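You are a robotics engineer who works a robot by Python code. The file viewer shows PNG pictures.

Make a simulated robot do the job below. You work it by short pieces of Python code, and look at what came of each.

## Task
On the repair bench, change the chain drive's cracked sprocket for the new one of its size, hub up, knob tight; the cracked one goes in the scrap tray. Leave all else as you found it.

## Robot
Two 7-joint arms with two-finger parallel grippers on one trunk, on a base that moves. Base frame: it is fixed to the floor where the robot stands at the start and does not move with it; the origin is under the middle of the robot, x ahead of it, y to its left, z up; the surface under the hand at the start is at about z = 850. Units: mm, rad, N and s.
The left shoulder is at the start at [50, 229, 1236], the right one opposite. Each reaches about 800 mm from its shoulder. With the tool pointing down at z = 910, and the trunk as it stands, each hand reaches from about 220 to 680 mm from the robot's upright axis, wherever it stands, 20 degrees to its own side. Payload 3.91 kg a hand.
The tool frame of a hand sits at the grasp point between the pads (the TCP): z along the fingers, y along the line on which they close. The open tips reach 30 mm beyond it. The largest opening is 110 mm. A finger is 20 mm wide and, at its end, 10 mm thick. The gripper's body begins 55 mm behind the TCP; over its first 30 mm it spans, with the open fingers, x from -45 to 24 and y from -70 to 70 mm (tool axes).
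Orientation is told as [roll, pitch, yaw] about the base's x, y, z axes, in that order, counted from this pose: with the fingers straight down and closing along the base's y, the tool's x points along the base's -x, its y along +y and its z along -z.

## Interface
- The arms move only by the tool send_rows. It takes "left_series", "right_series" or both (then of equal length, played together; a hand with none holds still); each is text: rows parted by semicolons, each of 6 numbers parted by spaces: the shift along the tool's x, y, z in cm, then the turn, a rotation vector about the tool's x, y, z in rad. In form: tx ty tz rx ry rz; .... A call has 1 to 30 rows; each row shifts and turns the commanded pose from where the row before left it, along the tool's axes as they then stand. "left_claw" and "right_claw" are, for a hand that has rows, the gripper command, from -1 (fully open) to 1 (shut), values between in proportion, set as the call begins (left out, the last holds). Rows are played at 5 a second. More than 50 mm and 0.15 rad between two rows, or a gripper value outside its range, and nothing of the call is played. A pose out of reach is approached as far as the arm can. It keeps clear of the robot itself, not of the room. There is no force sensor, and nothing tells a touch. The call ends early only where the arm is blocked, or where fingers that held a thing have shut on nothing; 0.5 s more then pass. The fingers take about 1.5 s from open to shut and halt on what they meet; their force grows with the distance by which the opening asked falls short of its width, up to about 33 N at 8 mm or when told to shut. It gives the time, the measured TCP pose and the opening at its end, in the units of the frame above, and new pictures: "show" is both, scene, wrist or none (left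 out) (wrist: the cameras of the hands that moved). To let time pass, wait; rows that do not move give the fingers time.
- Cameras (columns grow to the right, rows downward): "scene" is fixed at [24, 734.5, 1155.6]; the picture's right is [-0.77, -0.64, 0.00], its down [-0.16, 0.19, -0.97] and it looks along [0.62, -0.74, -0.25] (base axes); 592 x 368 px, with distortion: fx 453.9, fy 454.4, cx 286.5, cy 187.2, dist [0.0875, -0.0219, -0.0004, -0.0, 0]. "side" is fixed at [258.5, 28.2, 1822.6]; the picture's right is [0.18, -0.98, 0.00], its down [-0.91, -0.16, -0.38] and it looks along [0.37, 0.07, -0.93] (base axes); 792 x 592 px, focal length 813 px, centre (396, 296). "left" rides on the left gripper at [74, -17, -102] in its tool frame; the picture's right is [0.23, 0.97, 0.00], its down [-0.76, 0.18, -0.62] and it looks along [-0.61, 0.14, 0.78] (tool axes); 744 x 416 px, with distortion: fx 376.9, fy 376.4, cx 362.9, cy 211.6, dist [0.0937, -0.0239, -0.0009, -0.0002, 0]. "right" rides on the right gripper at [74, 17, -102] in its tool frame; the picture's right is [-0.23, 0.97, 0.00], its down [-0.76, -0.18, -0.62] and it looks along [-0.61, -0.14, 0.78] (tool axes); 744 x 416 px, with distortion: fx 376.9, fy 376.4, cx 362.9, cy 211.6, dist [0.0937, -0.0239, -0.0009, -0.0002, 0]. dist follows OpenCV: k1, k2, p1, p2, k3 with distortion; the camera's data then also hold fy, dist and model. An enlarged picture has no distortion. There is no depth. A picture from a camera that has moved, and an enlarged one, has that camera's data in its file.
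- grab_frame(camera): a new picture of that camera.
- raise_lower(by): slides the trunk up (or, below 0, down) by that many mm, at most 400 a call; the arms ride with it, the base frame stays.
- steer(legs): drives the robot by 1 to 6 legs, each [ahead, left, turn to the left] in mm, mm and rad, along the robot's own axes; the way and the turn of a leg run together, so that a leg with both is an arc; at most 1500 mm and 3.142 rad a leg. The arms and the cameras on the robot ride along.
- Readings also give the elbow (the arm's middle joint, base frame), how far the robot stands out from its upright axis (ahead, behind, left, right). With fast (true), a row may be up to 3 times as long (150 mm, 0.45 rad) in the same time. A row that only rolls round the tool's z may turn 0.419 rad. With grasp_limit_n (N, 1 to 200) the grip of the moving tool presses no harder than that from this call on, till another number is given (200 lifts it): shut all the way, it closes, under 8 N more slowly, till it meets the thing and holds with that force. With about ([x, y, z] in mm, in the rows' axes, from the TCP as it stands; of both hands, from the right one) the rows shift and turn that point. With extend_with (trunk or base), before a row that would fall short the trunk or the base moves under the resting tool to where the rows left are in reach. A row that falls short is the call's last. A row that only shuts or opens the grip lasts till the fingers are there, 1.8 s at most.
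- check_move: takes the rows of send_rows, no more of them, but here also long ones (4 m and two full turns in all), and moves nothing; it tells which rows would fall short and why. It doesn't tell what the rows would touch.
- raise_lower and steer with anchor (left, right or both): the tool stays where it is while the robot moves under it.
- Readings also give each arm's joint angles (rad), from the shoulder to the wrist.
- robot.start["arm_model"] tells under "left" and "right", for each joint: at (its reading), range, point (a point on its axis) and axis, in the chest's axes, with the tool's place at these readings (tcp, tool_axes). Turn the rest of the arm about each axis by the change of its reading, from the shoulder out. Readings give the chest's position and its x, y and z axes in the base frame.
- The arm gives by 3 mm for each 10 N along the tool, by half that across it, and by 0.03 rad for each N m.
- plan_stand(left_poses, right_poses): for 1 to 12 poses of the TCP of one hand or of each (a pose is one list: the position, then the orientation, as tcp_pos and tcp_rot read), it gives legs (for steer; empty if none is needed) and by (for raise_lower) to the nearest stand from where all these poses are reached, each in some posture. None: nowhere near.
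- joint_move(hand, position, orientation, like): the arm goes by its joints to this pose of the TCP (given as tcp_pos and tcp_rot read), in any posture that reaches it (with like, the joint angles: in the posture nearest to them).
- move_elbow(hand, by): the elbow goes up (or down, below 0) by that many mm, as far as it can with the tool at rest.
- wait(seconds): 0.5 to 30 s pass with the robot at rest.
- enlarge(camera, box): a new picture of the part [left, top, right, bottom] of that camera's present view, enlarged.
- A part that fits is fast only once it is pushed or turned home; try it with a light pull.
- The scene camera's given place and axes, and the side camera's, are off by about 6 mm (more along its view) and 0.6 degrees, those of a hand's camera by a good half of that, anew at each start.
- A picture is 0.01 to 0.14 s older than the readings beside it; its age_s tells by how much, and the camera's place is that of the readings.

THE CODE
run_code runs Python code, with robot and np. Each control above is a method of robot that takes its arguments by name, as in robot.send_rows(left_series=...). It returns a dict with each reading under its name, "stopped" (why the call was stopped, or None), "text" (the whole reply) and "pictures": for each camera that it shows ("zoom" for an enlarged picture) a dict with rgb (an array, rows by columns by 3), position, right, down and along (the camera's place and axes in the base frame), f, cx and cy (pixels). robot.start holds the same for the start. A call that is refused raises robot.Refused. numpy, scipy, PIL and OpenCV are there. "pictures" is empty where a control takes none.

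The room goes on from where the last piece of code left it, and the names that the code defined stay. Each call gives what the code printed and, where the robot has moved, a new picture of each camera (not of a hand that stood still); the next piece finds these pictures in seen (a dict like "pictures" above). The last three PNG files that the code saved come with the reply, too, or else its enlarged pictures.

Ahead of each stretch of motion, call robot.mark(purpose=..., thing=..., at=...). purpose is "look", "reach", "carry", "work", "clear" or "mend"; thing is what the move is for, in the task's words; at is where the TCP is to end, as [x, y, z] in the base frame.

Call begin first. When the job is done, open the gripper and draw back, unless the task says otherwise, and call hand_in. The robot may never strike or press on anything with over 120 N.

Request:
begin()

```text
The code runs in /workdir/runs/start0.
clock: 0.0
left_tcp_pos: [378.1, 176.8, 1155.5]
left_tcp_rot: [0.0, -0.001, 0.001]
left_opening: 110.1
left_joint angles: [1.791, 0.852, -1.449, 2.059, 1.836, -1.752, 1.241]
left_elbow: [260.7, 446.8, 1285.4]
right_tcp_pos: [387.6, -155.2, 1147.9]
right_tcp_rot: [0.001, 0.0, -0.003]
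right_opening: 110.0
right_joint angles: [1.539, 0.73, -1.19, 2.014, -1.431, 1.904, -1.836]
right_elbow: [293.1, -422.4, 1236.8]
trunk travel left (down, up): [-456.0, 47.0]
robot x, y, heading: [0.4, -0.0, 0.004]
stands out: [432.0, 295.0, 511.0, 489.0]
chest position: [-0.4, -0.2, 1235.8]
chest axes: [[1.0, 0.0, 0.0], [0.0, 1.0, 0.0], [0.0, 0.0, 1.0]]
at 0 s; pictures: scene, right, left, side
```

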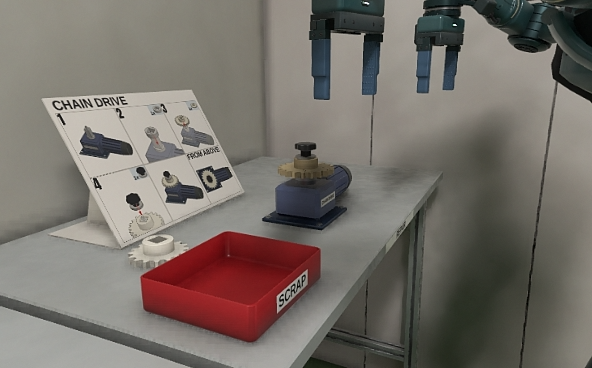

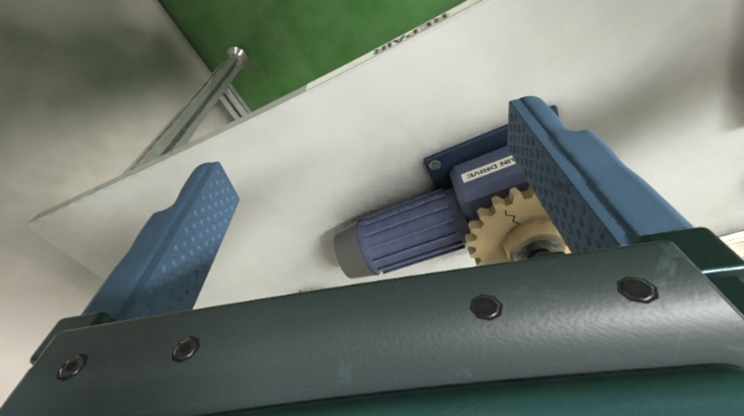

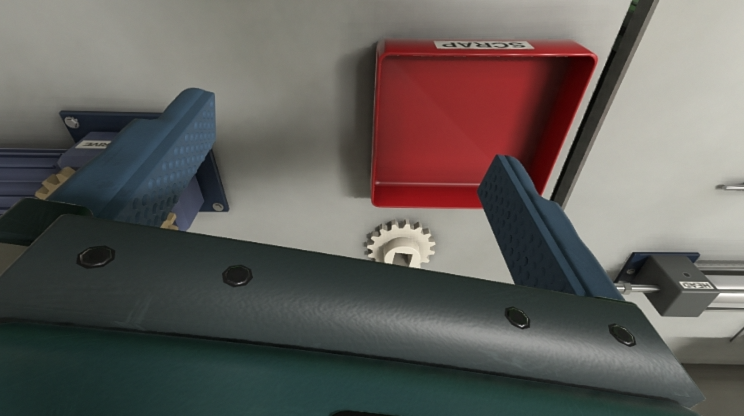

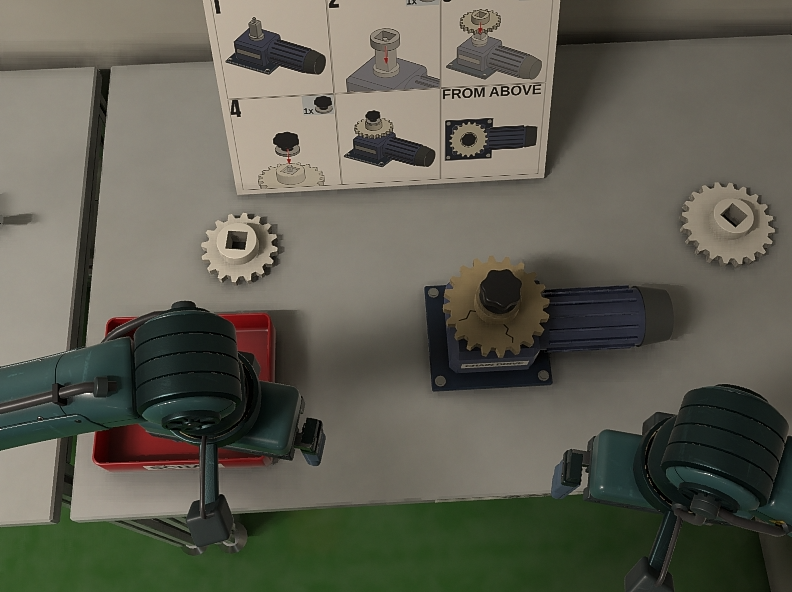

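```python
from PIL import Image
import cv2
def sv(p,name):
    Image.fromarray(p['rgb']).save(name)
def zoom(cam,box,name):
    r=robot.enlarge(camera=cam,box=box); p=r['pictures']['zoom']; sv(p,name); return p
z1=zoom('scene',[30,80,260,255],'a.png')
z2=zoom('side',[200,0,570,200],'b.png')
z3=zoom('side',[410,240,570,400],'c.png')
print({k:v for k,v in z3.items() if k!='rgb'}, z3['rgb'].shape)
print(robot.start.keys())
print(robot.start['arm_model'])
```

```text
{'position': array([ 258.5,   28.2, 1822.6]), 'right': array([ 0.1754, -0.9845,  0.    ]), 'down': array([-0.9126, -0.1626, -0.3752]), 'along': array([ 0.3694,  0.0658, -0.9269]), 'f': 3009.0, 'cx': 48.2, 'cy': 207.2, 'age_s': 0.051} (592, 792, 3)
dict_keys(['stopped', 'text', 'clock', 'left_tcp_pos', 'left_tcp_rot', 'left_opening', 'left_joint angles', 'left_elbow', 'right_tcp_pos', 'right_tcp_rot', 'right_opening', 'right_joint angles', 'right_elbow', 'trunk travel left (down, up)', 'robot x, y, heading', 'stands out', 'chest position', 'chest axes', 'pictures', 'arm_model'])
{'left': {'at': [1.79001, 0.85207, -1.44915, 2.05879, 1.83644, -1.75214, 1.2411], 'range': [[-1.15192, 2.96706], [-0.40143, 2.56563], [-2.56563, 2.56563], [0.03491, 2.51327], [-2.86234, 2.86234], [-2.00713, 2.00713], [-3.00197, 3.00197]], 'point': [[50.0, 164.6, 0.0], [50.0, 229.0, 0.0], [109.8, 299.0, 13.3], [263.3, 449.2, 50.0], [311.9, 367.1, 72.5], [377.1, 177.4, 109.5], [377.1, 177.3, 54.5]], 'axis': [[0.0, -1.0, 0.0], [-0.2174, 0.0, 0.9761], [-0.6427, -0.7526, -0.1431], [0.305, -0.0799, -0.949], [-0.3195, 0.9301, -0.181], [-0.9458, -0.3248, 0.0001], [-0.0001, 0.0007, 1.0]], 'slides': [False, False, False, False, False, False, False], 'tcp': [377.1, 177.2, -80.5], 'tool_axes': [[-1.0, -0.0011, -0.0001], [-0.0011, 1.0, -0.0007], [0.0001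, -0.0007, -1.0]]}, 'right': {'at': [1.53973, 0.7299, -1.19014, 2.01498, -1.43152, 1.90398, -1.83574], 'range': [[-1.15192, 2.96706], [-0.40143, 2.56563], [-2.56563, 2.56563], [0.03491, 2.51327], [-2.86234, 2.86234], [-2.00713, 2.00713], [-3.00197, 3.00197]], 'point': [[50.0, -164.6, 0.0], [50.0, -229.0, 0.0], [119.3, -291.0, -2.2], [293.5, -421.9, -0.1], [336.3, -340.5, 34.0], [387.1, -154.6, 100.9], [387.1, -154.5, 45.9]], 'axis': [[0.0, -1.0, 0.0], [-0.031, 0.0, -0.9995], [0.7449, -0.6668, -0.0231], [-0.2188, -0.2769, 0.9357], [0.2491, 0.9113, 0.3279], [-0.9647, 0.2634, 0.0008], [-0.0005, 0.0011, -1.0]], 'slides': [False, False, False, False, False, False, False], 'tcp': [387.0, -154.4, -89.1], 'tool_axes': [[-1.0, 0.0016, 0.0005], [0.0016, 1.0, 0.0011], [-0.0005, 0.0011, -1.0]]}}
at 0 s; pictures: a.png, b.png, c.png
```

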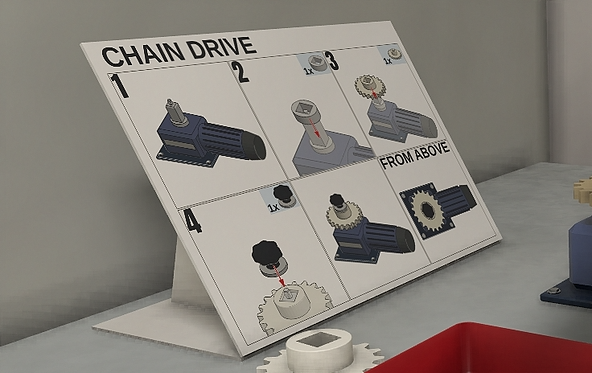

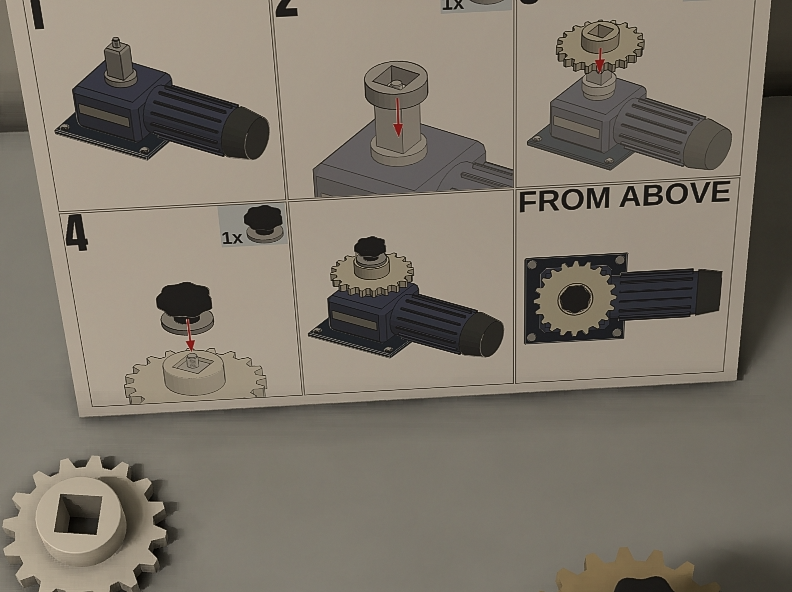

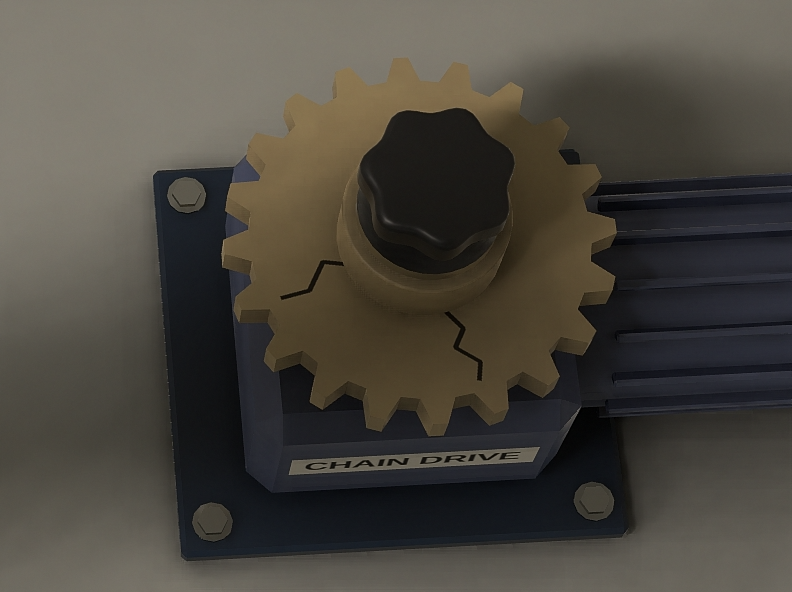

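```python
zA=zoom('side',[660,160,792,290],'a.png')
zB=zoom('side',[175,185,305,315],'b.png')
zC=zoom('scene',[255,135,360,200],'c.png')
for z in (zA,zB,zC): print({k:v for k,v in z.items() if k!='rgb'}, z['rgb'].shape)
```

```text
{'position': array([ 258.5,   28.2, 1822.6]), 'right': array([ 0.1754, -0.9845,  0.    ]), 'down': array([-0.9126, -0.1626, -0.3752]), 'along': array([ 0.3694,  0.0658, -0.9269]), 'f': 3703.4, 'cx': -1011.3, 'cy': 619.3, 'age_s': 0.051} (592, 792, 3)
{'position': array([ 258.5,   28.2, 1822.6]), 'right': array([ 0.1754, -0.9845,  0.    ]), 'down': array([-0.9126, -0.1626, -0.3752]), 'along': array([ 0.3694,  0.0658, -0.9269]), 'f': 3703.4, 'cx': 1106.4, 'cy': 505.5, 'age_s': 0.051} (592, 792, 3)
{'position': array([  24. ,  734.5, 1155.6]), 'right': array([-0.7683, -0.6401,  0.    ]), 'down': array([-0.1608,  0.1931, -0.9679]), 'along': array([ 0.6195, -0.7437, -0.2513]), 'f': 2563.9, 'cx': 177.8, 'cy': 297.4, 'age_s': 0.054} (373, 592, 3)
at 0 s; pictures: a.png, b.png, c.png
```

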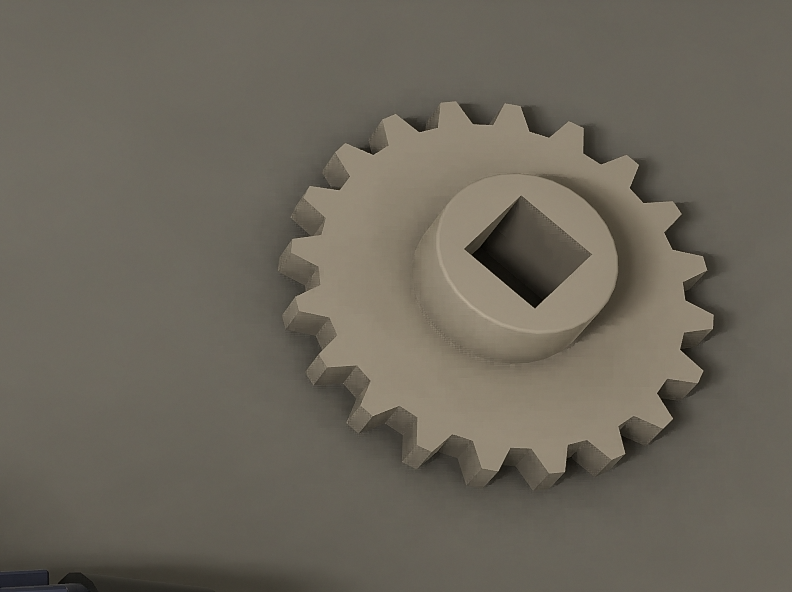

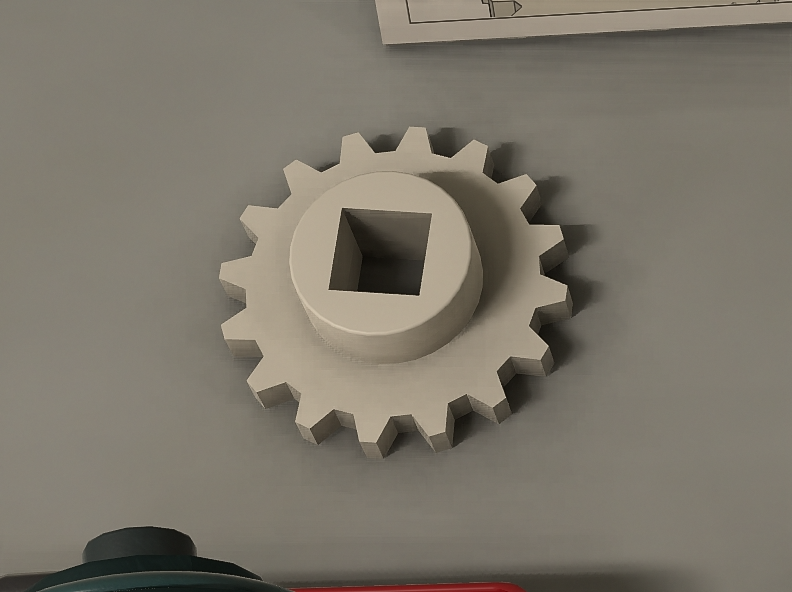

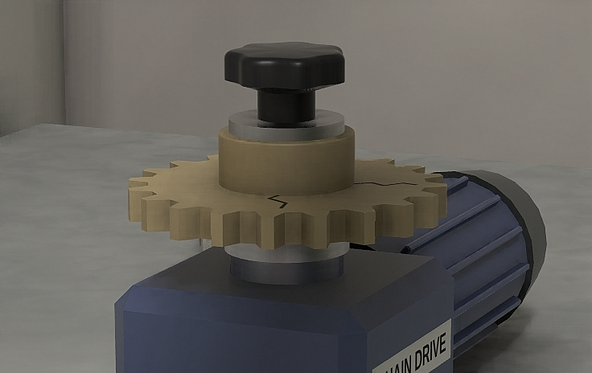

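```python
np.set_printoptions(precision=2,suppress=True)
from scipy.spatial.transform import Rotation as Rot
from scipy.optimize import least_squares
def ray(p,u,v):
    fx=p['f']; fy=p.get('fy',fx)
    if p.get('dist') is not None:
        K=np.array([[fx,0,p['cx']],[0,fy,p['cy']],[0,0,1]])
        x,y=cv2.undistortPoints(np.array([[[u,v]]],float),K,np.array(p['dist'],float))[0,0]
    else: x=(u-p['cx'])/fx; y=(v-p['cy'])/fy
    d=np.array(p['along'])+x*np.array(p['right'])+y*np.array(p['down'])
    return np.array(p['position'],float), d/np.linalg.norm(d)
def onz(p,u,v,z):
    o,d=ray(p,u,v); return o+d*(z-o[2])/d[2]
def tri(*obs):
    A=np.zeros((3,3));b=np.zeros(3);rs=[]
    for p,u,v in obs:
        o,d=ray(p,u,v);M=np.eye(3)-np.outer(d,d);A+=M;b+=M@o;rs.append((o,M))
    X=np.linalg.solve(A,b); return X,[round(np.linalg.norm(M@(X-o)),1) for o,M in rs]
def proj(p,X):
    X=np.atleast_2d(X)-np.array(p['position']);z=X@np.array(p['along']);x=X@np.array(p['right'])/z;y=X@np.array(p['down'])/z
    fx=p['f']; fy=p.get('fy',fx)
    if p.get('dist') is not None:
        k1,k2,p1,p2,k3=p['dist'];r2=x*x+y*y;f=1+k1*r2+k2*r2*r2+k3*r2**3
        x,y=x*f+2*p1*x*y+p2*(r2+2*x*x),y*f+p1*(r2+2*y*y)+2*p2*x*y
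    return np.c_[p['cx']+fx*x,p['cy']+fy*y]
print('knob top',tri((z3,436,175),(zC,284,50)))
for z in (940,950,960):
  T=[(403,60),(457,65),(513,85),(562,122),(597,170),(615,226),(612,284),(588,338),(550,380),(497,409),(436,421),(375,416),(318,393),(270,354),(238,305),(223,250),(229,193),(252,141),(292,100),(343,71)]
  P=np.array([onz(z3,u,v,z) for u,v in T]);c=P.mean(0);print(z,c,np.linalg.norm(P-c,axis=1).mean())
T=[(450,102),(512,104),(575,123),(632,158),(677,206),(704,261),(712,320),(700,375),(668,420),(618,456),(556,473),(489,471),(424,449),(367,412),(323,363),(297,305),(292,246),(308,191),(342,147),(392,116)]
P=np.array([onz(zA,u,v,860) for u,v in T]);c=P.mean(0);print(c,np.linalg.norm(P-c,axis=1).mean())
for z in (875,880,885):
  P=np.array([onz(zA,u,v,z) for u,v in [(521,195),(592,255),(535,308),(465,249)]]);print(P.mean(0),np.diff(np.r_[P,P[:1]],axis=0))
S=robot.start['pictures']
print({k:{a:b for a,b in v.items() if a!='rgb'} for k,v in S.items()})
for uv in [(107,318),(272,312),(275,462),(93,465)]: print('tray',onz(S['side'],*uv,890))
zz=zoom('right',[420,130,600,270],'a.png')
zz2=zoom('scene',[280,135,335,185],'b.png')
zz3=zoom('side',[230,100,340,195],'c.png')
```

```text
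knob top (array([ 610.99,  -26.6 , 1004.08]), [np.float64(4.2), np.float64(4.2)])
940 [620.76 -25.8  940.  ] 61.54302491701416
950 [616.65 -25.19 950.  ] 60.84573254315264
960 [612.55 -24.58 960.  ] 60.14844016929116
[ 823.4  -318.55  860.  ] 60.75849442526909
[ 826.15 -320.44  875.  ] [[-16.16 -20.54   0.  ]
 [-20.1   15.77  -0.  ]
 [ 15.65  20.23   0.  ]
 [ 20.61 -15.46  -0.  ]]
[ 823.15 -318.6   880.  ] [[-16.08 -20.43   0.  ]
 [-19.99  15.69   0.  ]
 [ 15.57  20.12  -0.  ]
 [ 20.5  -15.38  -0.  ]]
[ 820.16 -316.76  885.  ] [[-15.99 -20.32   0.  ]
 [-19.88  15.61   0.  ]
 [ 15.49  20.01   0.  ]
 [ 20.39 -15.3   -0.  ]]
{'scene': {'position': array([  24. ,  734.5, 1155.6]), 'right': array([-0.77, -0.64,  0.  ]), 'down': array([-0.16,  0.19, -0.97]), 'along': array([ 0.62, -0.74, -0.25]), 'f': 453.9, 'cx': 286.5, 'cy': 187.2, 'fy': 454.4, 'dist': array([ 0.09, -0.02, -0.  , -0.  ,  0.  ]), 'model': 'radial', 'age_s': 0.054}, 'right': {'position': array([ 312.8, -138.9, 1247.8]), 'right': array([0.23, 0.97, 0.  ]), 'down': array([ 0.76, -0.18,  0.62]), 'along': array([ 0.61, -0.14, -0.78]), 'f': 376.9, 'cx': 362.9, 'cy': 211.6, 'fy': 376.4, 'dist': array([ 0.09, -0.02, -0.  , -0.  ,  0.  ]), 'model': 'radial', 'age_s': 0.025}, 'left': {'position': array([ 302.5,  161.6, 1257.2]), 'right': array([-0.23,  0.97, -0.  ]), 'down': array([0.76, 0.18, 0.62]), 'along': array([ 0.61,  0.14, -0.78]), 'f': 376.9, 'cx': 362.9, 'cy': 211.6, 'fy': 376.4, 'dist': array([ 0.09, -0.02, -0.  , -0.  ,  0.  ]), 'model': 'radial', 'age_s': 0.025}, 'side': {'position': array([ 258.5,   28.2, 1822.6]), 'right': array([ 0.18, -0.98,  0.  ]), 'down': array([-0.91, -0.16, -0.38]), 'along': array([ 0.37,  0.07, -0.93]), 'f': 813.3, 'cx': 396.0, 'cy': 296.0, 'age_s': 0.051}}
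tray [539.55 437.48 890.  ]
tray [582.62 240.52 890.  ]
tray [404.44 194.63 890.  ]
tray [364.69 398.31 890.  ]
at 0 s; pictures: a.png, b.png, c.png
```

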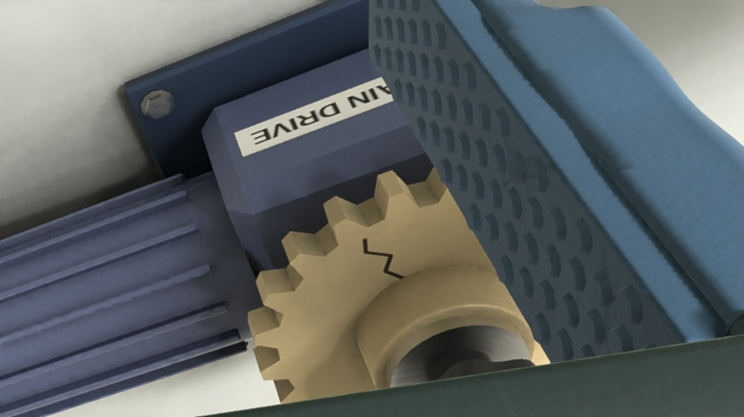

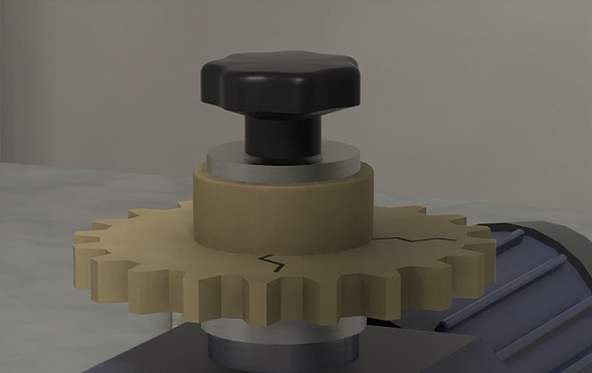

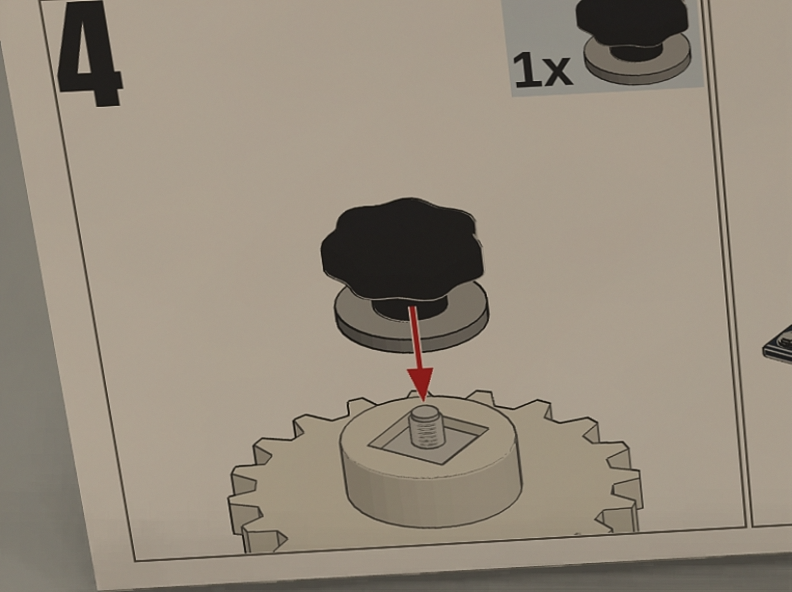

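```python
a=onz(S['side'],72,518,850);b=onz(S['side'],550,492,850);print('edge',a,b,np.arctan2(b[0]-a[0],a[1]-b[1]))
print('edge R cam',onz(S['right'],30,221,850),onz(S['right'],480,2,850))
print('legs',onz(S['side'],236,540,0),onz(S['side'],195,545,0),onz(S['right'],236,55,0))
print('card',onz(S['side'],236,194,850),onz(S['side'],545,178,850))
print('card tri',tri((z2,80,416),(z1,243,356)),tri((z2,738,379),(z1,502,238)))
L=[[611,-27,1013,0,0,0],[611,-27,1080,0,0,0]]
Rr=[[611,-27,985,0,0,0],[611,-27,1060,0,0,0],[823,-318,895,0,0,0],[823,-318,1000,0,0,0],[475,305,900,0,0,0.8]]
print(robot.plan_stand(left_poses=L,right_poses=Rr)['text'])
zoom('scene',[380,0,592,368],'a.png')
zoom('side',[0,400,400,592],'b.png')
zoom('right',[100,0,500,200],'c.png');
```

```text
edge [306.14 419.03 850.  ] [ 433.15 -124.58  850.  ] 0.2295255594512024
edge R cam [ 537.15 -634.37  850.  ] [407.09 -49.63 850.  ]
legs [365.64 397.64   0.  ] [340.11 481.9    0.  ] [ 580.94 -603.78    0.  ]
card [755.22 337.58 850.  ] [853.72 -73.21 850.  ]
card tri (array([753.11, 332.74, 844.42]), [np.float64(5.7), np.float64(5.7)]) (array([851.51, -76.5 , 846.38]), [np.float64(6.2), np.float64(6.2)])
legs: None
by: None
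at 0 s; pictures: scene, side, a.png, b.png, c.png
```

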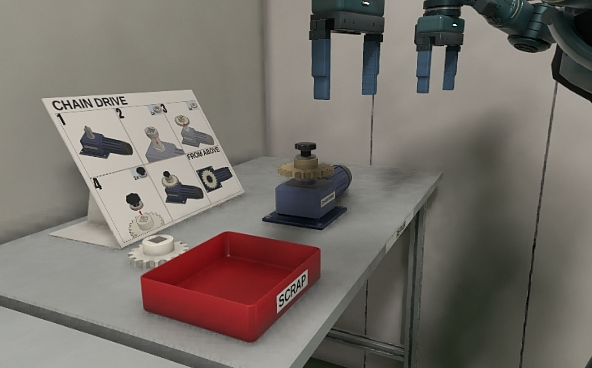

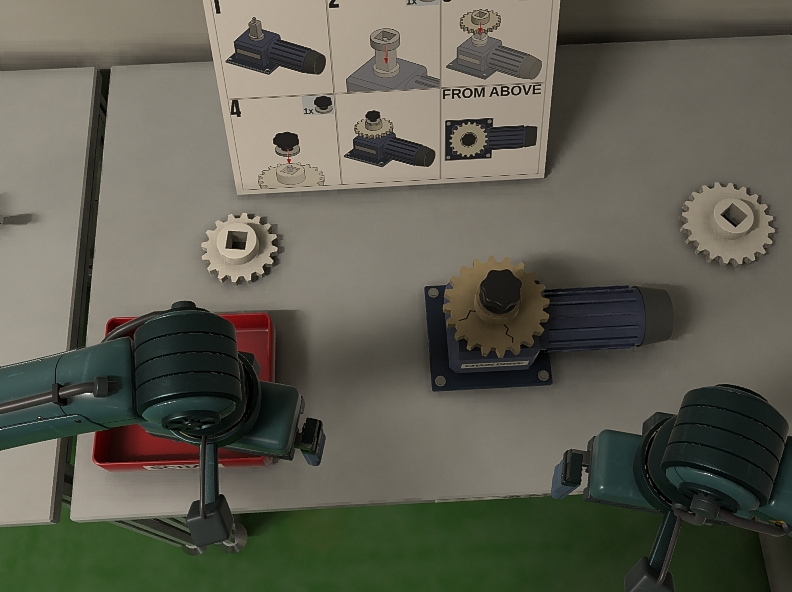

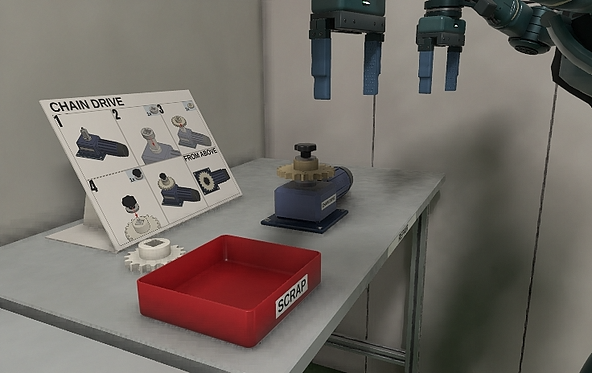

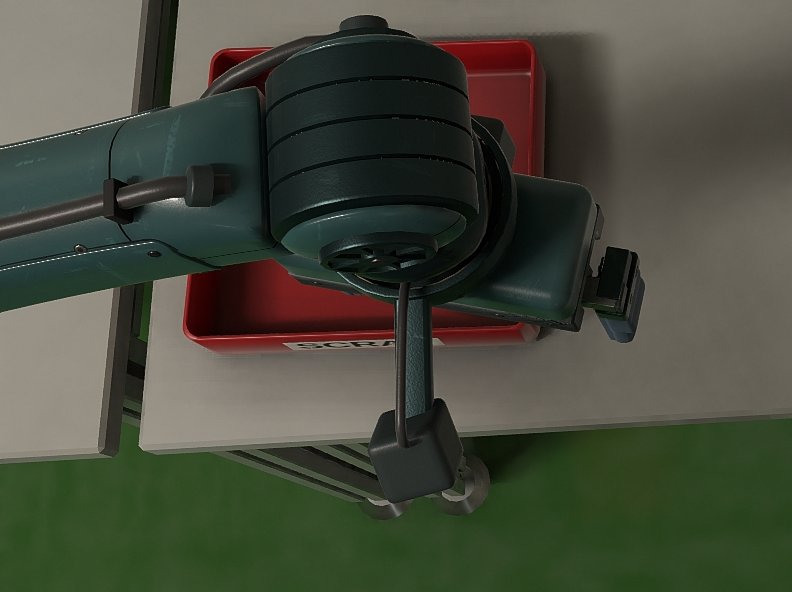

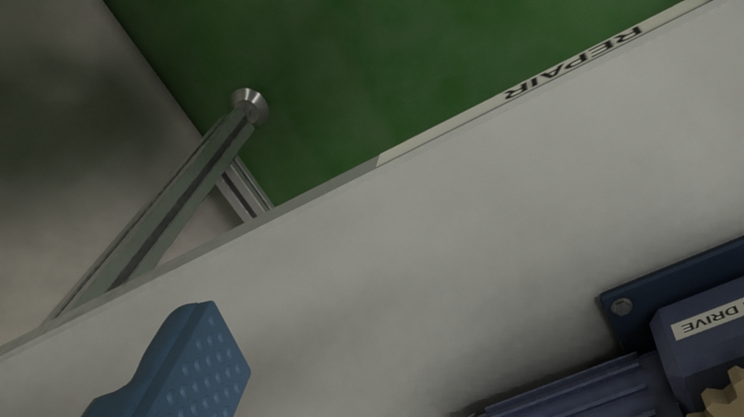

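```python
for nm,l,r in [('new+drive',L,Rr[:4]),('tray+drive',L,[Rr[0],Rr[1],Rr[4]]),('Ltray',L+[[475,305,900,0,0,0]],Rr[:4]),('R only',None,[Rr[0],Rr[2],Rr[4]])]:
    kw={'right_poses':r}
    if l: kw['left_poses']=l
    print(nm,robot.plan_stand(**kw)['text'])
AM=robot.start['arm_model']
R0=np.diag([-1.,1,-1])
def Rm(rpy): return Rot.from_euler('xyz',rpy).as_matrix()@R0
def fk(h,q,full=False):
    m=AM[h];R=np.eye(3);t=np.zeros(3);pts=[]
    for i in range(7):
        p=np.array(m['point'][i]);ax=np.array(m['axis'][i]);ax=ax/np.linalg.norm(ax)
        pts.append(R@p+t)
        Ri=Rot.from_rotvec(ax*(q[i]-m['at'][i])).as_matrix()
        t=R@(p-Ri@p)+t;R=R@Ri
    P=R@np.array(m['tcp'])+t;Rt=R@np.array(m['tool_axes']).T
    return (P,Rt,np.array(pts)) if full else (P,Rt)
def ik(h,P,R,stand,q0=None):
    x,y,hd,z=stand;Rc=Rot.from_euler('z',hd).as_matrix()
    Pc=Rc.T@(np.array(P,float)-[x,y,z]);Rl=Rc.T@R
    m=AM[h];lo,hi=np.array(m['range']).T
    q0=np.array(m['at'] if q0 is None else q0)
    def f(q):
        p,r=fk(h,q);return np.r_[p-Pc,300*Rot.from_matrix(r@Rl.T).as_rotvec(),0.5*(q-q0)]
    s=least_squares(f,np.clip(q0,lo+.03,hi-.03),bounds=(lo+.02,hi-.02))
    return s.x,np.linalg.norm(s.fun[:6])
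U=np.array([np.cos(.23),np.sin(.23),0]);V=np.array([-np.sin(.23),np.cos(.23),0])
print('edge u',a@U)
for u0,v0,hd,z in [(150,-60,.23,1130),(180,-50,.23,1150),(200,-50,.23,1150),(150,-60,.4,1150),(130,-70,.5,1150),(100,-90,.6,1150)]:
    c=u0*U+v0*V;st=(c[0],c[1],hd,z);print('stand',np.array(st))
    for h,P,yaw in [('left',[611,-27,1013],0),('right',[611,-27,985],0.3),('right',[823,-318,895],0.1),('right',[475,300,900],1.0)]:
        q,e=ik(h,P,Rm([0,0,yaw]),st);print('  ',h,P,q,round(e,1))
```

```text
new+drive legs: [[225.0, -75.0, 0.0], [0.0, 0.0, 0.262]]
by: -100.0
tray+drive legs: None
by: None
Ltray legs: [[225.0, -75.0, 0.0], [0.0, 0.0, 0.262]]
by: -100.0
R only legs: [[225.0, 75.0, 0.0], [0.0, 0.0, 0.262]]
by: -100.0
edge u 393.6086124806311
stand [ 159.73  -24.22    0.23 1130.  ]
   left [611, -27, 1013] [ 1.73 -0.09 -1.54  1.25  1.72 -1.64  1.12] 0.0
   right [611, -27, 985] [ 1.47  0.55 -1.3   1.8  -1.61  1.8  -1.98] 0.0
   right [823, -318, 895] [ 1.4   0.8  -1.37  0.87 -1.71  1.55 -2.95] 0.0
   right [475, 300, 900] [ 1.45 -0.38 -1.57  1.1  -1.7   1.5  -2.43] 35.8
stand [ 186.66   -7.65    0.23 1150.  ]
   left [611, -27, 1013] [ 1.7  -0.09 -1.55  1.36  1.7  -1.6   1.22] 0.0
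   right [611, -27, 985] [ 1.42  0.62 -1.31  1.94 -1.62  1.77 -1.91] 0.0
   right [823, -318, 895] [ 1.33  0.92 -1.36  1.05 -1.71  1.51 -2.89] 0.0
   right [475, 300, 900] [ 1.37 -0.38 -1.57  1.18 -1.77  1.52 -2.35] 24.7
stand [ 206.13   -3.09    0.23 1150.  ]
   left [611, -27, 1013] [ 1.71 -0.08 -1.55  1.43  1.7  -1.6   1.29] 0.0
   right [611, -27, 985] [ 1.41  0.64 -1.31  2.02 -1.61  1.78 -1.85] 0.0
   right [823, -318, 895] [ 1.31  0.99 -1.35  1.17 -1.7   1.51 -2.84] 0.0
   right [475, 300, 900] [ 1.36 -0.38 -1.57  1.23 -1.78  1.54 -2.3 ] 23.9
stand [ 159.73  -24.22    0.4  1150.  ]
   left [611, -27, 1013] [ 1.71 -0.32 -1.56  1.04  1.7  -1.61  0.97] 0.0
   right [611, -27, 985] [ 1.4   0.8  -1.28  1.98 -1.62  1.77 -1.89] 0.0
   right [823, -318, 895] [ 1.28  1.12 -1.34  1.09 -1.67  1.49 -2.87] 0.0
   right [475, 300, 900] [ 1.39 -0.32 -1.55  1.04 -1.76  1.55 -2.39] 0.0
stand [ 142.54  -38.52    0.5  1150.  ]
   left [611, -27, 1013] [ 1.71 -0.38 -1.57  0.97  1.71 -1.57  0.86] 18.3
   right [611, -27, 985] [ 1.39  0.91 -1.27  1.98 -1.61  1.76 -1.89] 0.0
   right [823, -318, 895] [ 1.26  1.22 -1.34  1.1  -1.64  1.47 -2.87] 0.0
   right [475, 300, 900] [ 1.39 -0.22 -1.53  1.04 -1.76  1.55 -2.38] 0.0
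stand [ 117.88  -64.83    0.6  1150.  ]
   left [611, -27, 1013] [ 1.71 -0.38 -1.57  0.97  1.7  -1.52  0.75] 47.6
   right [611, -27, 985] [ 1.39  0.97 -1.26  1.93 -1.61  1.75 -1.9 ] 0.0
   right [823, -318, 895] [ 1.25  1.28 -1.34  1.06 -1.61  1.46 -2.87] 0.0
   right [475, 300, 900] [ 1.4  -0.16 -1.51  0.95 -1.76  1.55 -2.44] 0.0
at 0 s; pictures: scene, side
```

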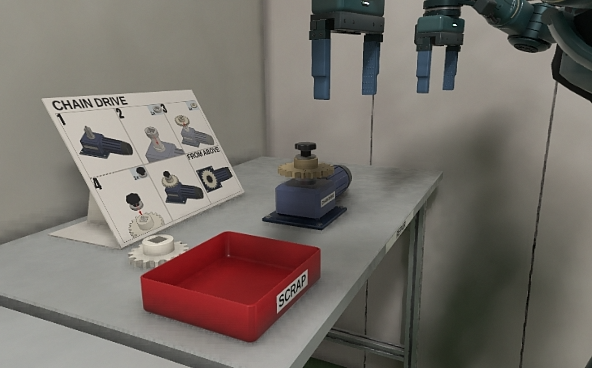

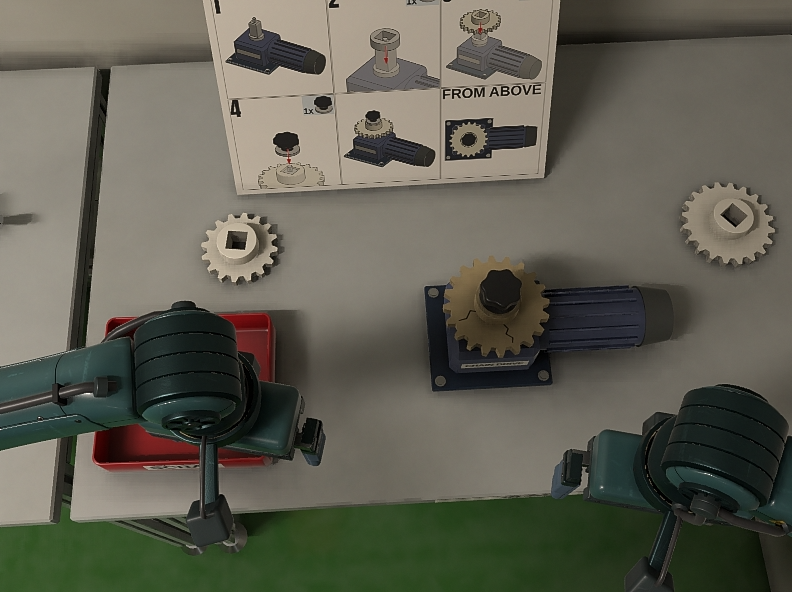

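```python
def marg(h,P,st):
    x,y,hd,z=st;Rc=Rot.from_euler('z',hd).as_matrix()
    W=Rc.T@(np.array(P,float)+[0,0,190]-[x,y,z]);s=1 if h=='left' else -1
    d=W-[50,229*s,0];D=np.linalg.norm(d)
    if D>610: return -1,D
    al=np.arccos((310**2+D*D-301**2)/(2*310*D));phi=np.arcsin(-s*d[1]/D)
    return al-phi,D
res=[]
for u0 in (150,175,200,220):
  best=None
  for v0 in range(-200,100,10):
    for hd in np.arange(0,0.8,.02):
      for z in (1100,1140,1180):
        c=u0*U+v0*V;st=(c[0],c[1],hd,z)
        m1,D1=marg('left',[611,-27,1013],st);m2,D2=marg('right',[480,292,898],st);m3,D3=marg('right',[823,-318,895],st)
        if max(D1,D2,D3)>575: continue
        sc=min(m1,m2)
        if best is None or sc>best[0]: best=(sc,v0,*st,D1,D2,D3)
  print(u0,np.array(best))
def rows_to(cur,P,R):
    p0,r0=cur;d=r0.T@(np.array(P)-p0)/10;w=Rot.from_matrix(r0.T@R).as_rotvec()
    return ' '.join('%.4f'%x for x in np.r_[d,w])
st0=robot.start
curL=(np.array(st0['left_tcp_pos']),Rm(st0['left_tcp_rot']));curR=(np.array(st0['right_tcp_pos']),Rm(st0['right_tcp_rot']))
# how far inward does each arm go, as it stands (other hand moved aside in the same check)
for y in (150,200,250,280):
  print(y,marg('right',[400,y,985],(0,0,0,1236)),robot.check_move(left_series=rows_to(curL,[350,550,1155],Rm([0,0,0]))+';0 0 0 0 0 0',right_series='0 0 0 0 0 0;'+rows_to(curR,[400,y,985],Rm([0,0,0.8])))['text'])
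```

```text
150 [  -0.37  -30.    152.89    4.99    0.3  1140.    550.44  537.21  569.95]
175 [  -0.34  -10.    172.67   30.16    0.26 1180.    535.62  519.32  568.81]
200 [  -0.33   20.    190.17   65.07    0.18 1140.    529.83  488.93  570.33]
220 [  -0.33   20.    209.65   69.63    0.18 1180.    514.38  483.11  558.62]
150 (np.float64(-0.2723512879583009), np.float64(519.4824347367291)) every row is in reach
200 (np.float64(-0.46217706434614403), np.float64(557.0116695366445)) every row is in reach
250 (np.float64(-0.7166411009794154), np.float64(596.3740437007633)) right hand would fall short: row 2 (row 2: joint 2 at its end (1 is at the shoulder); short by 51.0 mm and 0.087 rad; no clear posture reaches the last pose from here; it does with the base 71.0 mm ahead and 71.0 to the left; it does with the tool turned by [0.384, -0.367, 0.0] rad about the base axes; with extend_with the robot looks for a place from which the rows are in reach)
280 (-1, np.float64(620.72699312983)) right hand would fall short: row 2 (row 2: joint 2 at its end (1 is at the shoulder); short by 82.0 mm and 0.14 rad; no clear posture reaches the last pose from here; it does with the base 71.0 mm ahead and 71.0 to the left; with extend_with the robot looks for a place from which the rows are in reach)
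at 0 s; pictures: scene, side
```

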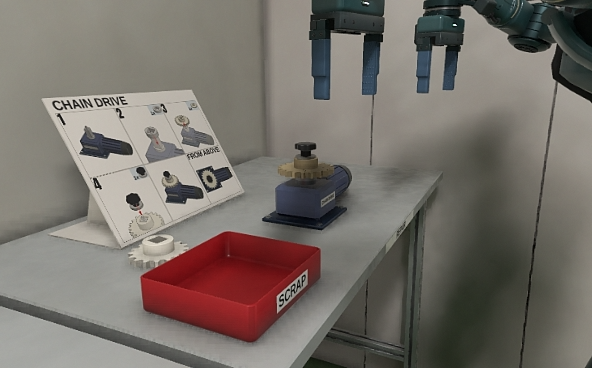

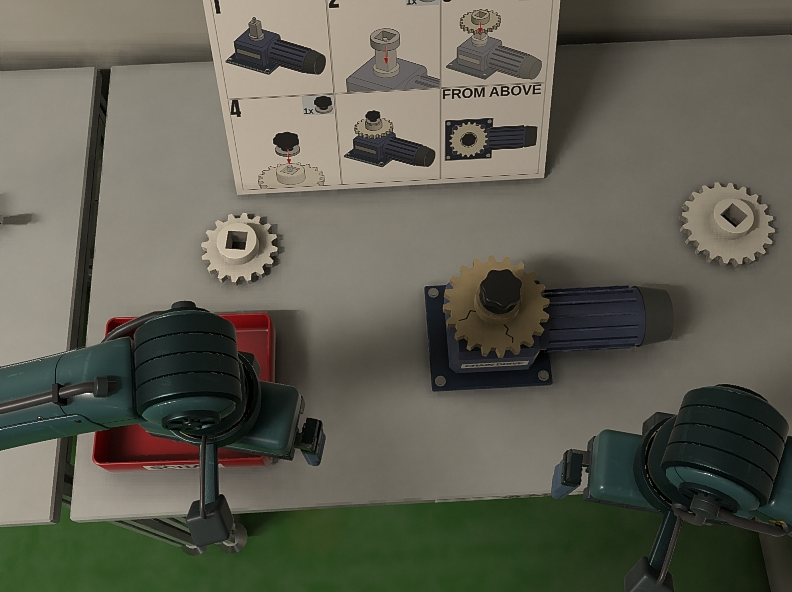

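```python
def rel(P,yaw,st):
    x,y,hd,z=st;Rc=Rot.from_euler('z',hd).as_matrix()
    return Rc.T@(np.array(P,float)-[x,y,z])+[0,0,1236],Rm([0,0,yaw-hd])
def chain(cur,poses):
    out=[]
    for P,R in poses: out.append(rows_to(cur,P,R));cur=(np.array(P),R)
    return ';'.join(out)
for st in [(185,25,.26,1160),(185,25,.26,1236),(190,40,.22,1160)]:
  print(st,np.array(st[:2])@U[:2],marg('left',[611,-27,1013],st),marg('left',[611,-27,1070],st),marg('right',[480,292,898],st),marg('right',[823,-318,895],st))
  Ls=[rel([611,-27,1070],-1.5,st),rel([611,-27,1013],-3.7,st),rel([611,-27,1013],-1,st),rel([611,-27,1013],1.8,st),rel([611,-27,1070],1.8,st),rel([480,570,1100],0.8,st)]
  Rs=[rel([640,-300,1100],0,st)]*6+[rel([611,-27,985],0.3,st),rel([611,-27,1060],0.3,st),rel([480,292,1000],1,st),rel([480,292,898],1,st),rel([611,-27,1060],0.3,st),rel([823,-318,1000],-0.3,st),rel([823,-318,895],-.3,st)]
  Ls+= [Ls[-1]]*(len(Rs)-len(Ls))
  print(robot.check_move(left_series=chain(curL,Ls),right_series=chain(curR,Rs))['text'])
fL=zoom('scene',[295,45,395,108],'a.png')
fR=zoom('scene',[390,40,490,103],'b.png')
fS=zoom('scene',[250,170,355,236],'c.png')
for h,p,cur in (('L',fL,curL),('R',fR,curR)):
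    for sy in (1,-1):
        print(h,sy,proj(p,[cur[0]+cur[1]@[x,sy*y,30] for x,y in ((-10,55),(10,55),(-10,65),(10,65))]).tolist())
```

```text
(185, 25, 0.26, 1160) 185.82772116437405 (np.float64(-0.3042627252574992), np.float64(523.7486246656264)) (np.float64(-0.3128862702879367), np.float64(531.4730678398813)) (np.float64(-0.36635181314976306), np.float64(516.2443766371886)) (np.float64(0.9365798942777489), np.float64(552.708919337078))
every row is in reach
(185, 25, 0.26, 1236) 185.82772116437405 (np.float64(-0.30354465153836163), np.float64(523.0225825326619)) (np.float64(-0.3030682401911522), np.float64(522.531933798438)) (np.float64(-0.3776948622866658), np.float64(532.1919356862892)) (np.float64(0.8597787097609042), np.float64(568.0344615556002))
every row is in reach
(190, 40, 0.22, 1160) 194.11571599242876 (np.float64(-0.2939526201478081), np.float64(520.5015316511465)) (np.float64(-0.30210604873986724), np.float64(528.2734561296728)) (np.float64(-0.36525641269687714), np.float64(507.5209443383737)) (np.float64(0.8911922266695032), np.float64(558.7284131273057))
every row is in reach
L 1 [[137.0824906070348, 276.28301129380407], [211.0110717488538, 279.2590793273922], [110.53922294103404, 278.0056838199114], [184.84577315441217, 281.0557730517919]]
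L -1 [[391.19898000731746, 259.79071274830824], [460.82655296721384, 262.1049885478486], [411.33701379918153, 258.4837433887104], [480.57104939797784, 260.7491923317059]]
R 1 [[172.10480572877236, 284.4932474427487], [232.30797590405996, 286.27904643377883], [158.49618507977289, 285.52198356040606], [219.02901159659348, 287.33871677898503]]
R -1 [[307.6694963174415, 274.2453099710052], [364.4045778678693, 275.73764813173784], [318.83933366726114, 273.40093232197705], [375.2737591353157, 274.8702801052036]]
at 0 s; pictures: scene, side, a.png, b.png, c.png
```

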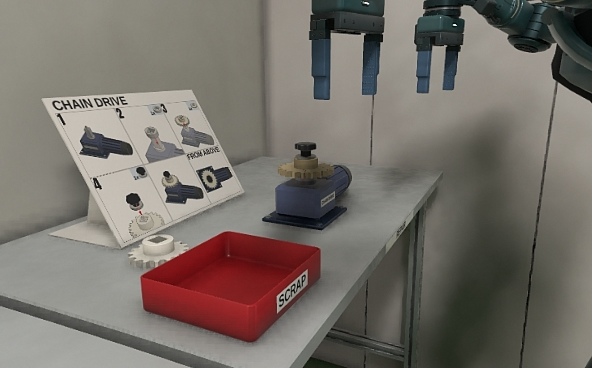

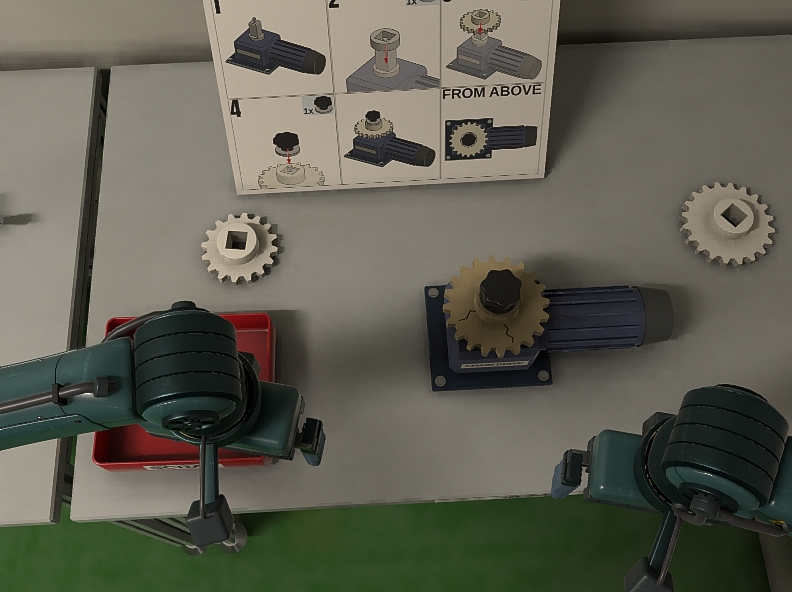

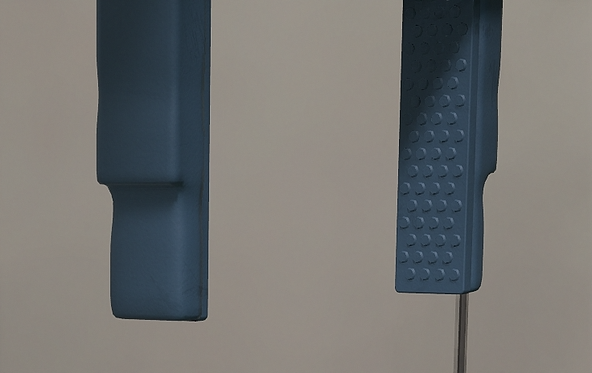

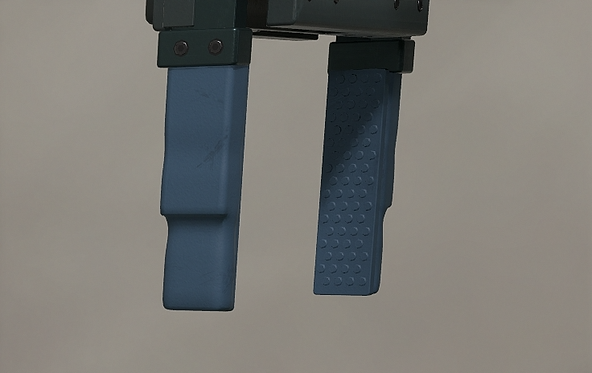

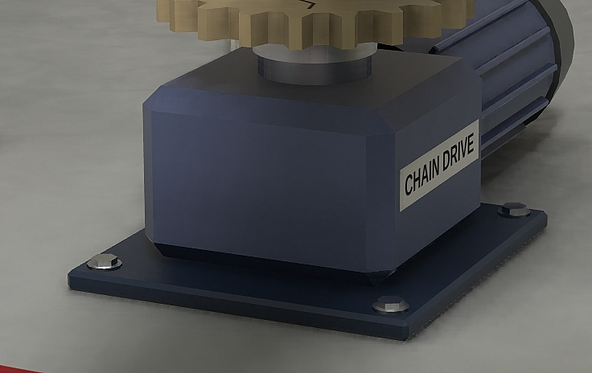

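```python
hl1=zoom('left',[30,75,290,220],'a.png')
hl2=zoom('left',[350,140,590,274],'b.png')
hr1=zoom('right',[130,135,290,225],'c1.png')
hr2=zoom('right',[410,85,570,175],'c2.png')
Image.fromarray(np.vstack([hr1['rgb'],hr2['rgb']])).save('c.png')
print({k:v for k,v in hl1.items() if k!='rgb'})
sL=zoom('side',[230,385,362,484],'t1.png');sR=zoom('side',[510,430,642,529],'t2.png')
import os
for f in ('t1.png','t2.png','c1.png','c2.png'): os.remove(f)
```

```text
{'position': array([ 302.5,  161.6, 1257.2]), 'right': array([-0.23,  0.97, -0.  ]), 'down': array([0.76, 0.18, 0.62]), 'along': array([ 0.61,  0.14, -0.78]), 'f': 1098.2, 'cx': 936.3, 'cy': 392.3, 'age_s': 0.025}
at 0 s; pictures: a.png, b.png, c.png
```

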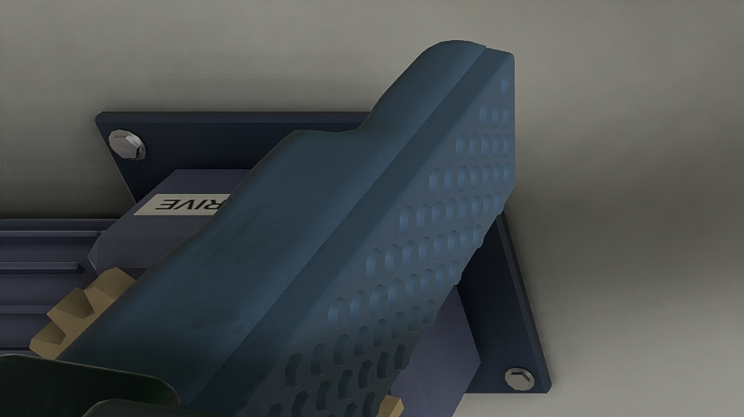

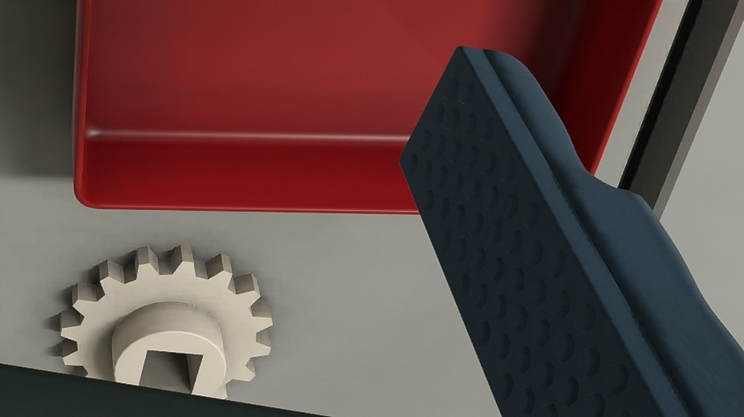

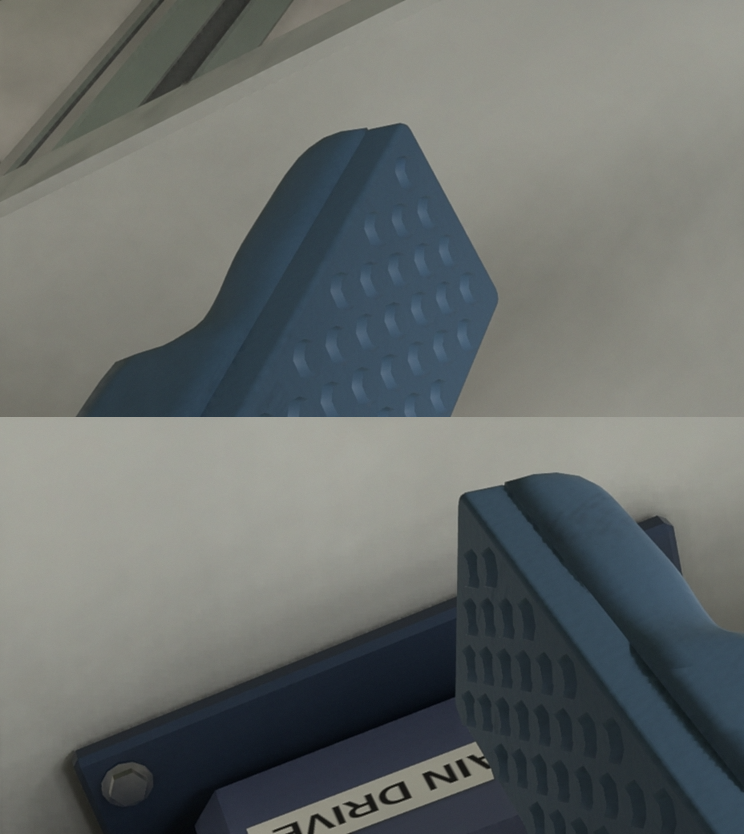

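```python
CAMS=['scene','side','left','right']
COR={c:np.zeros(6) for c in CAMS}
def cor(p,c,d=None):
    d=COR[c] if d is None else d
    M=np.c_[p['right'],p['down'],p['along']];u_,_,vt=np.linalg.svd(M);M=u_@vt
    M2=M@Rot.from_rotvec(d[3:]).as_matrix()
    q={k:v for k,v in p.items()};q['position']=np.array(p['position'])+M@d[:3];q['right'],q['down'],q['along']=M2.T
    return q
OBS=[]
def ob(p,c,X,u,v,s=1.5): OBS.append((p,c,X,u,v,s))
def tp(cur,x,y,z=30): return cur[0]+cur[1]@np.array([x,y,z],float)
def toolof(p,h):
    # tool pose that belongs to a hand picture's nominal camera pose
    return TOOLCAM[h](p)
for p,c,cur,lst in [(hl1,'left',curL,[(10,-55,514,52),(-10,-55,515,188)]),(hl2,'left',curL,[(10,55,459,44),(-10,55,398,161)]),
  (hr1,'right',curR,[(10,-55,406,121),(-10,-55,500,297)]),(hr2,'right',curR,[(10,55,458,76),(-10,55,456,283)]),
  (fL,'scene',curL,[(-10,-55,395,292),(10,-55,465,294),(10,55,208,320)]),(fR,'scene',curR,[(-10,-55,313,295),(10,-55,369,296),(10,55,234,310)])]:
    for x,y,u,v in lst: ob(p,c,tp(cur,x,y),u,v,3)
for p,c,lst in [(z3,'side',[('BL',186,193),('FL',212,521),('FR',594,500),('K',436,175),('ck1',281,298),('ck2',480,380)]),(fS,'scene',[('BL',104,258),('FL',391,299),('FR',514,205)]),
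  (hl1,'left',[('FR',124,143),('BL',519,381)]),(hr2,'right',[('FR',127,371)]),(zz,'right',[('ck2',365,239)]),(zz2,'scene',[('K',281,61),('ck1',276,271),('ck2',456,240)]),
  (zB,'side',[('s1',419,295),('s2',329,290)]),(hl2,'left',[('s1',147,350),('s2',202,355)]),
  (z2,'side',[('c1',80,416),('c2',738,379)]),(z1,'scene',[('c1',243,356),('c2',502,238)])]:
    for n,u,v in lst: ob(p,c,n,u,v,3 if n in('K','c1','c2') else 1.5)
PT={}
def ba(verbose=True):
    names=sorted({o[2] for o in OBS if isinstance(o[2],str)})
    for n in names:
        if n not in PT: PT[n]=tri(*[(cor(o[0],o[1]),o[3],o[4]) for o in OBS if isinstance(o[2],str) and o[2]==n])[0]
    x0=np.concatenate([COR[c] for c in CAMS]+[PT[n] for n in names])
    sig=np.r_[[4,4,7,.007,.007,.007]*2,[2.2,2.2,3.5,.004,.004,.004]*2]
    def f(x):
        r=[];cache={}
        for p,c,X,u,v,s in OBS:
            i=CAMS.index(c)
            if id(p) not in cache: cache[id(p)]=cor(p,c,x[6*i:6*i+6])
            if isinstance(X,str): j=24+3*names.index(X);X=x[j:j+3]
            r.append((proj(cache[id(p)],X)[0]-[u,v])/s)
        return np.r_[np.concatenate(r),x[:24]/sig]
    s=least_squares(f,x0,x_scale=np.r_[sig,np.ones(3*len(names))*3])
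    C=np.sqrt(np.diag(np.linalg.inv(s.jac.T@s.jac)))
    for i,c in enumerate(CAMS): COR[c]=s.x[6*i:6*i+6];print(c,COR[c][:3],np.degrees(COR[c][3:]))
    for j,n in enumerate(names): PT[n]=s.x[24+3*j:27+3*j];print(n,PT[n],C[24+3*j:27+3*j])
    r=s.fun[:-24].reshape(-1,2);print('rms',r.std())
    for o,e in zip(OBS,r):
        if np.abs(e).max()>1.8: print('  out',o[1],o[2],o[3],o[4],e*o[5])
ba()
for p,cur in((hl1,curL),(hr1,curR)): print(cur[1].T@(p['position']-cur[0]),np.round(cur[1].T@np.c_[p['right'],p['down'],p['along']],4).T.tolist())
```

```text
scene [ 1.46 -7.49  1.48] [ 0.16 -0.22  0.41]
side [ 0.84  0.03 -5.1 ] [-0.15  0.28  0.22]
left [-0.06  3.59 -1.33] [-0.14 -0.04 -0.08]
right [0.85 0.95 1.08] [-0.13  0.17 -0.06]
BL [653.36  44.04 861.06] [1.65 0.95 1.9 ]
FL [538.05  17.38 862.  ] [1.18 0.96 1.66]
FR [ 566.64 -106.85  862.31] [1.28 0.99 1.65]
K [ 609.76  -29.83 1012.3 ] [1.48 1.2  1.35]
c1 [752.72 328.32 853.23] [3.57 2.31 3.67]
c2 [850.26 -80.27 855.12] [4.15 2.48 4.79]
ck1 [582.59   8.18 961.61] [1.21 0.91 1.23]
ck2 [566.61 -55.02 961.94] [1.1  0.81 1.16]
s1 [661.13 290.1  882.2 ] [3.39 1.78 4.21]
s2 [658.18 315.26 882.49] [3.54 2.01 4.41]
rms 0.6251432240857646
  out right [ 377.77 -100.14 1117.96] 458 76 [-1.06 -8.32]
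  out right [ 397.77 -100.2  1117.96] 456 283 [-1.04  9.26]
[  75.51  -15.12 -101.78] [[0.2258, 0.9742, 0.0013], [-0.7623, 0.1775, -0.6223], [-0.6065, 0.1395, 0.7828]]
[ 74.85  16.18 -99.88] [[-0.2248, 0.9744, -0.0021], [-0.7622, -0.1773, -0.6226], [-0.607, -0.1383, 0.7826]]
at 0 s; pictures: none, as the robot has not moved
```

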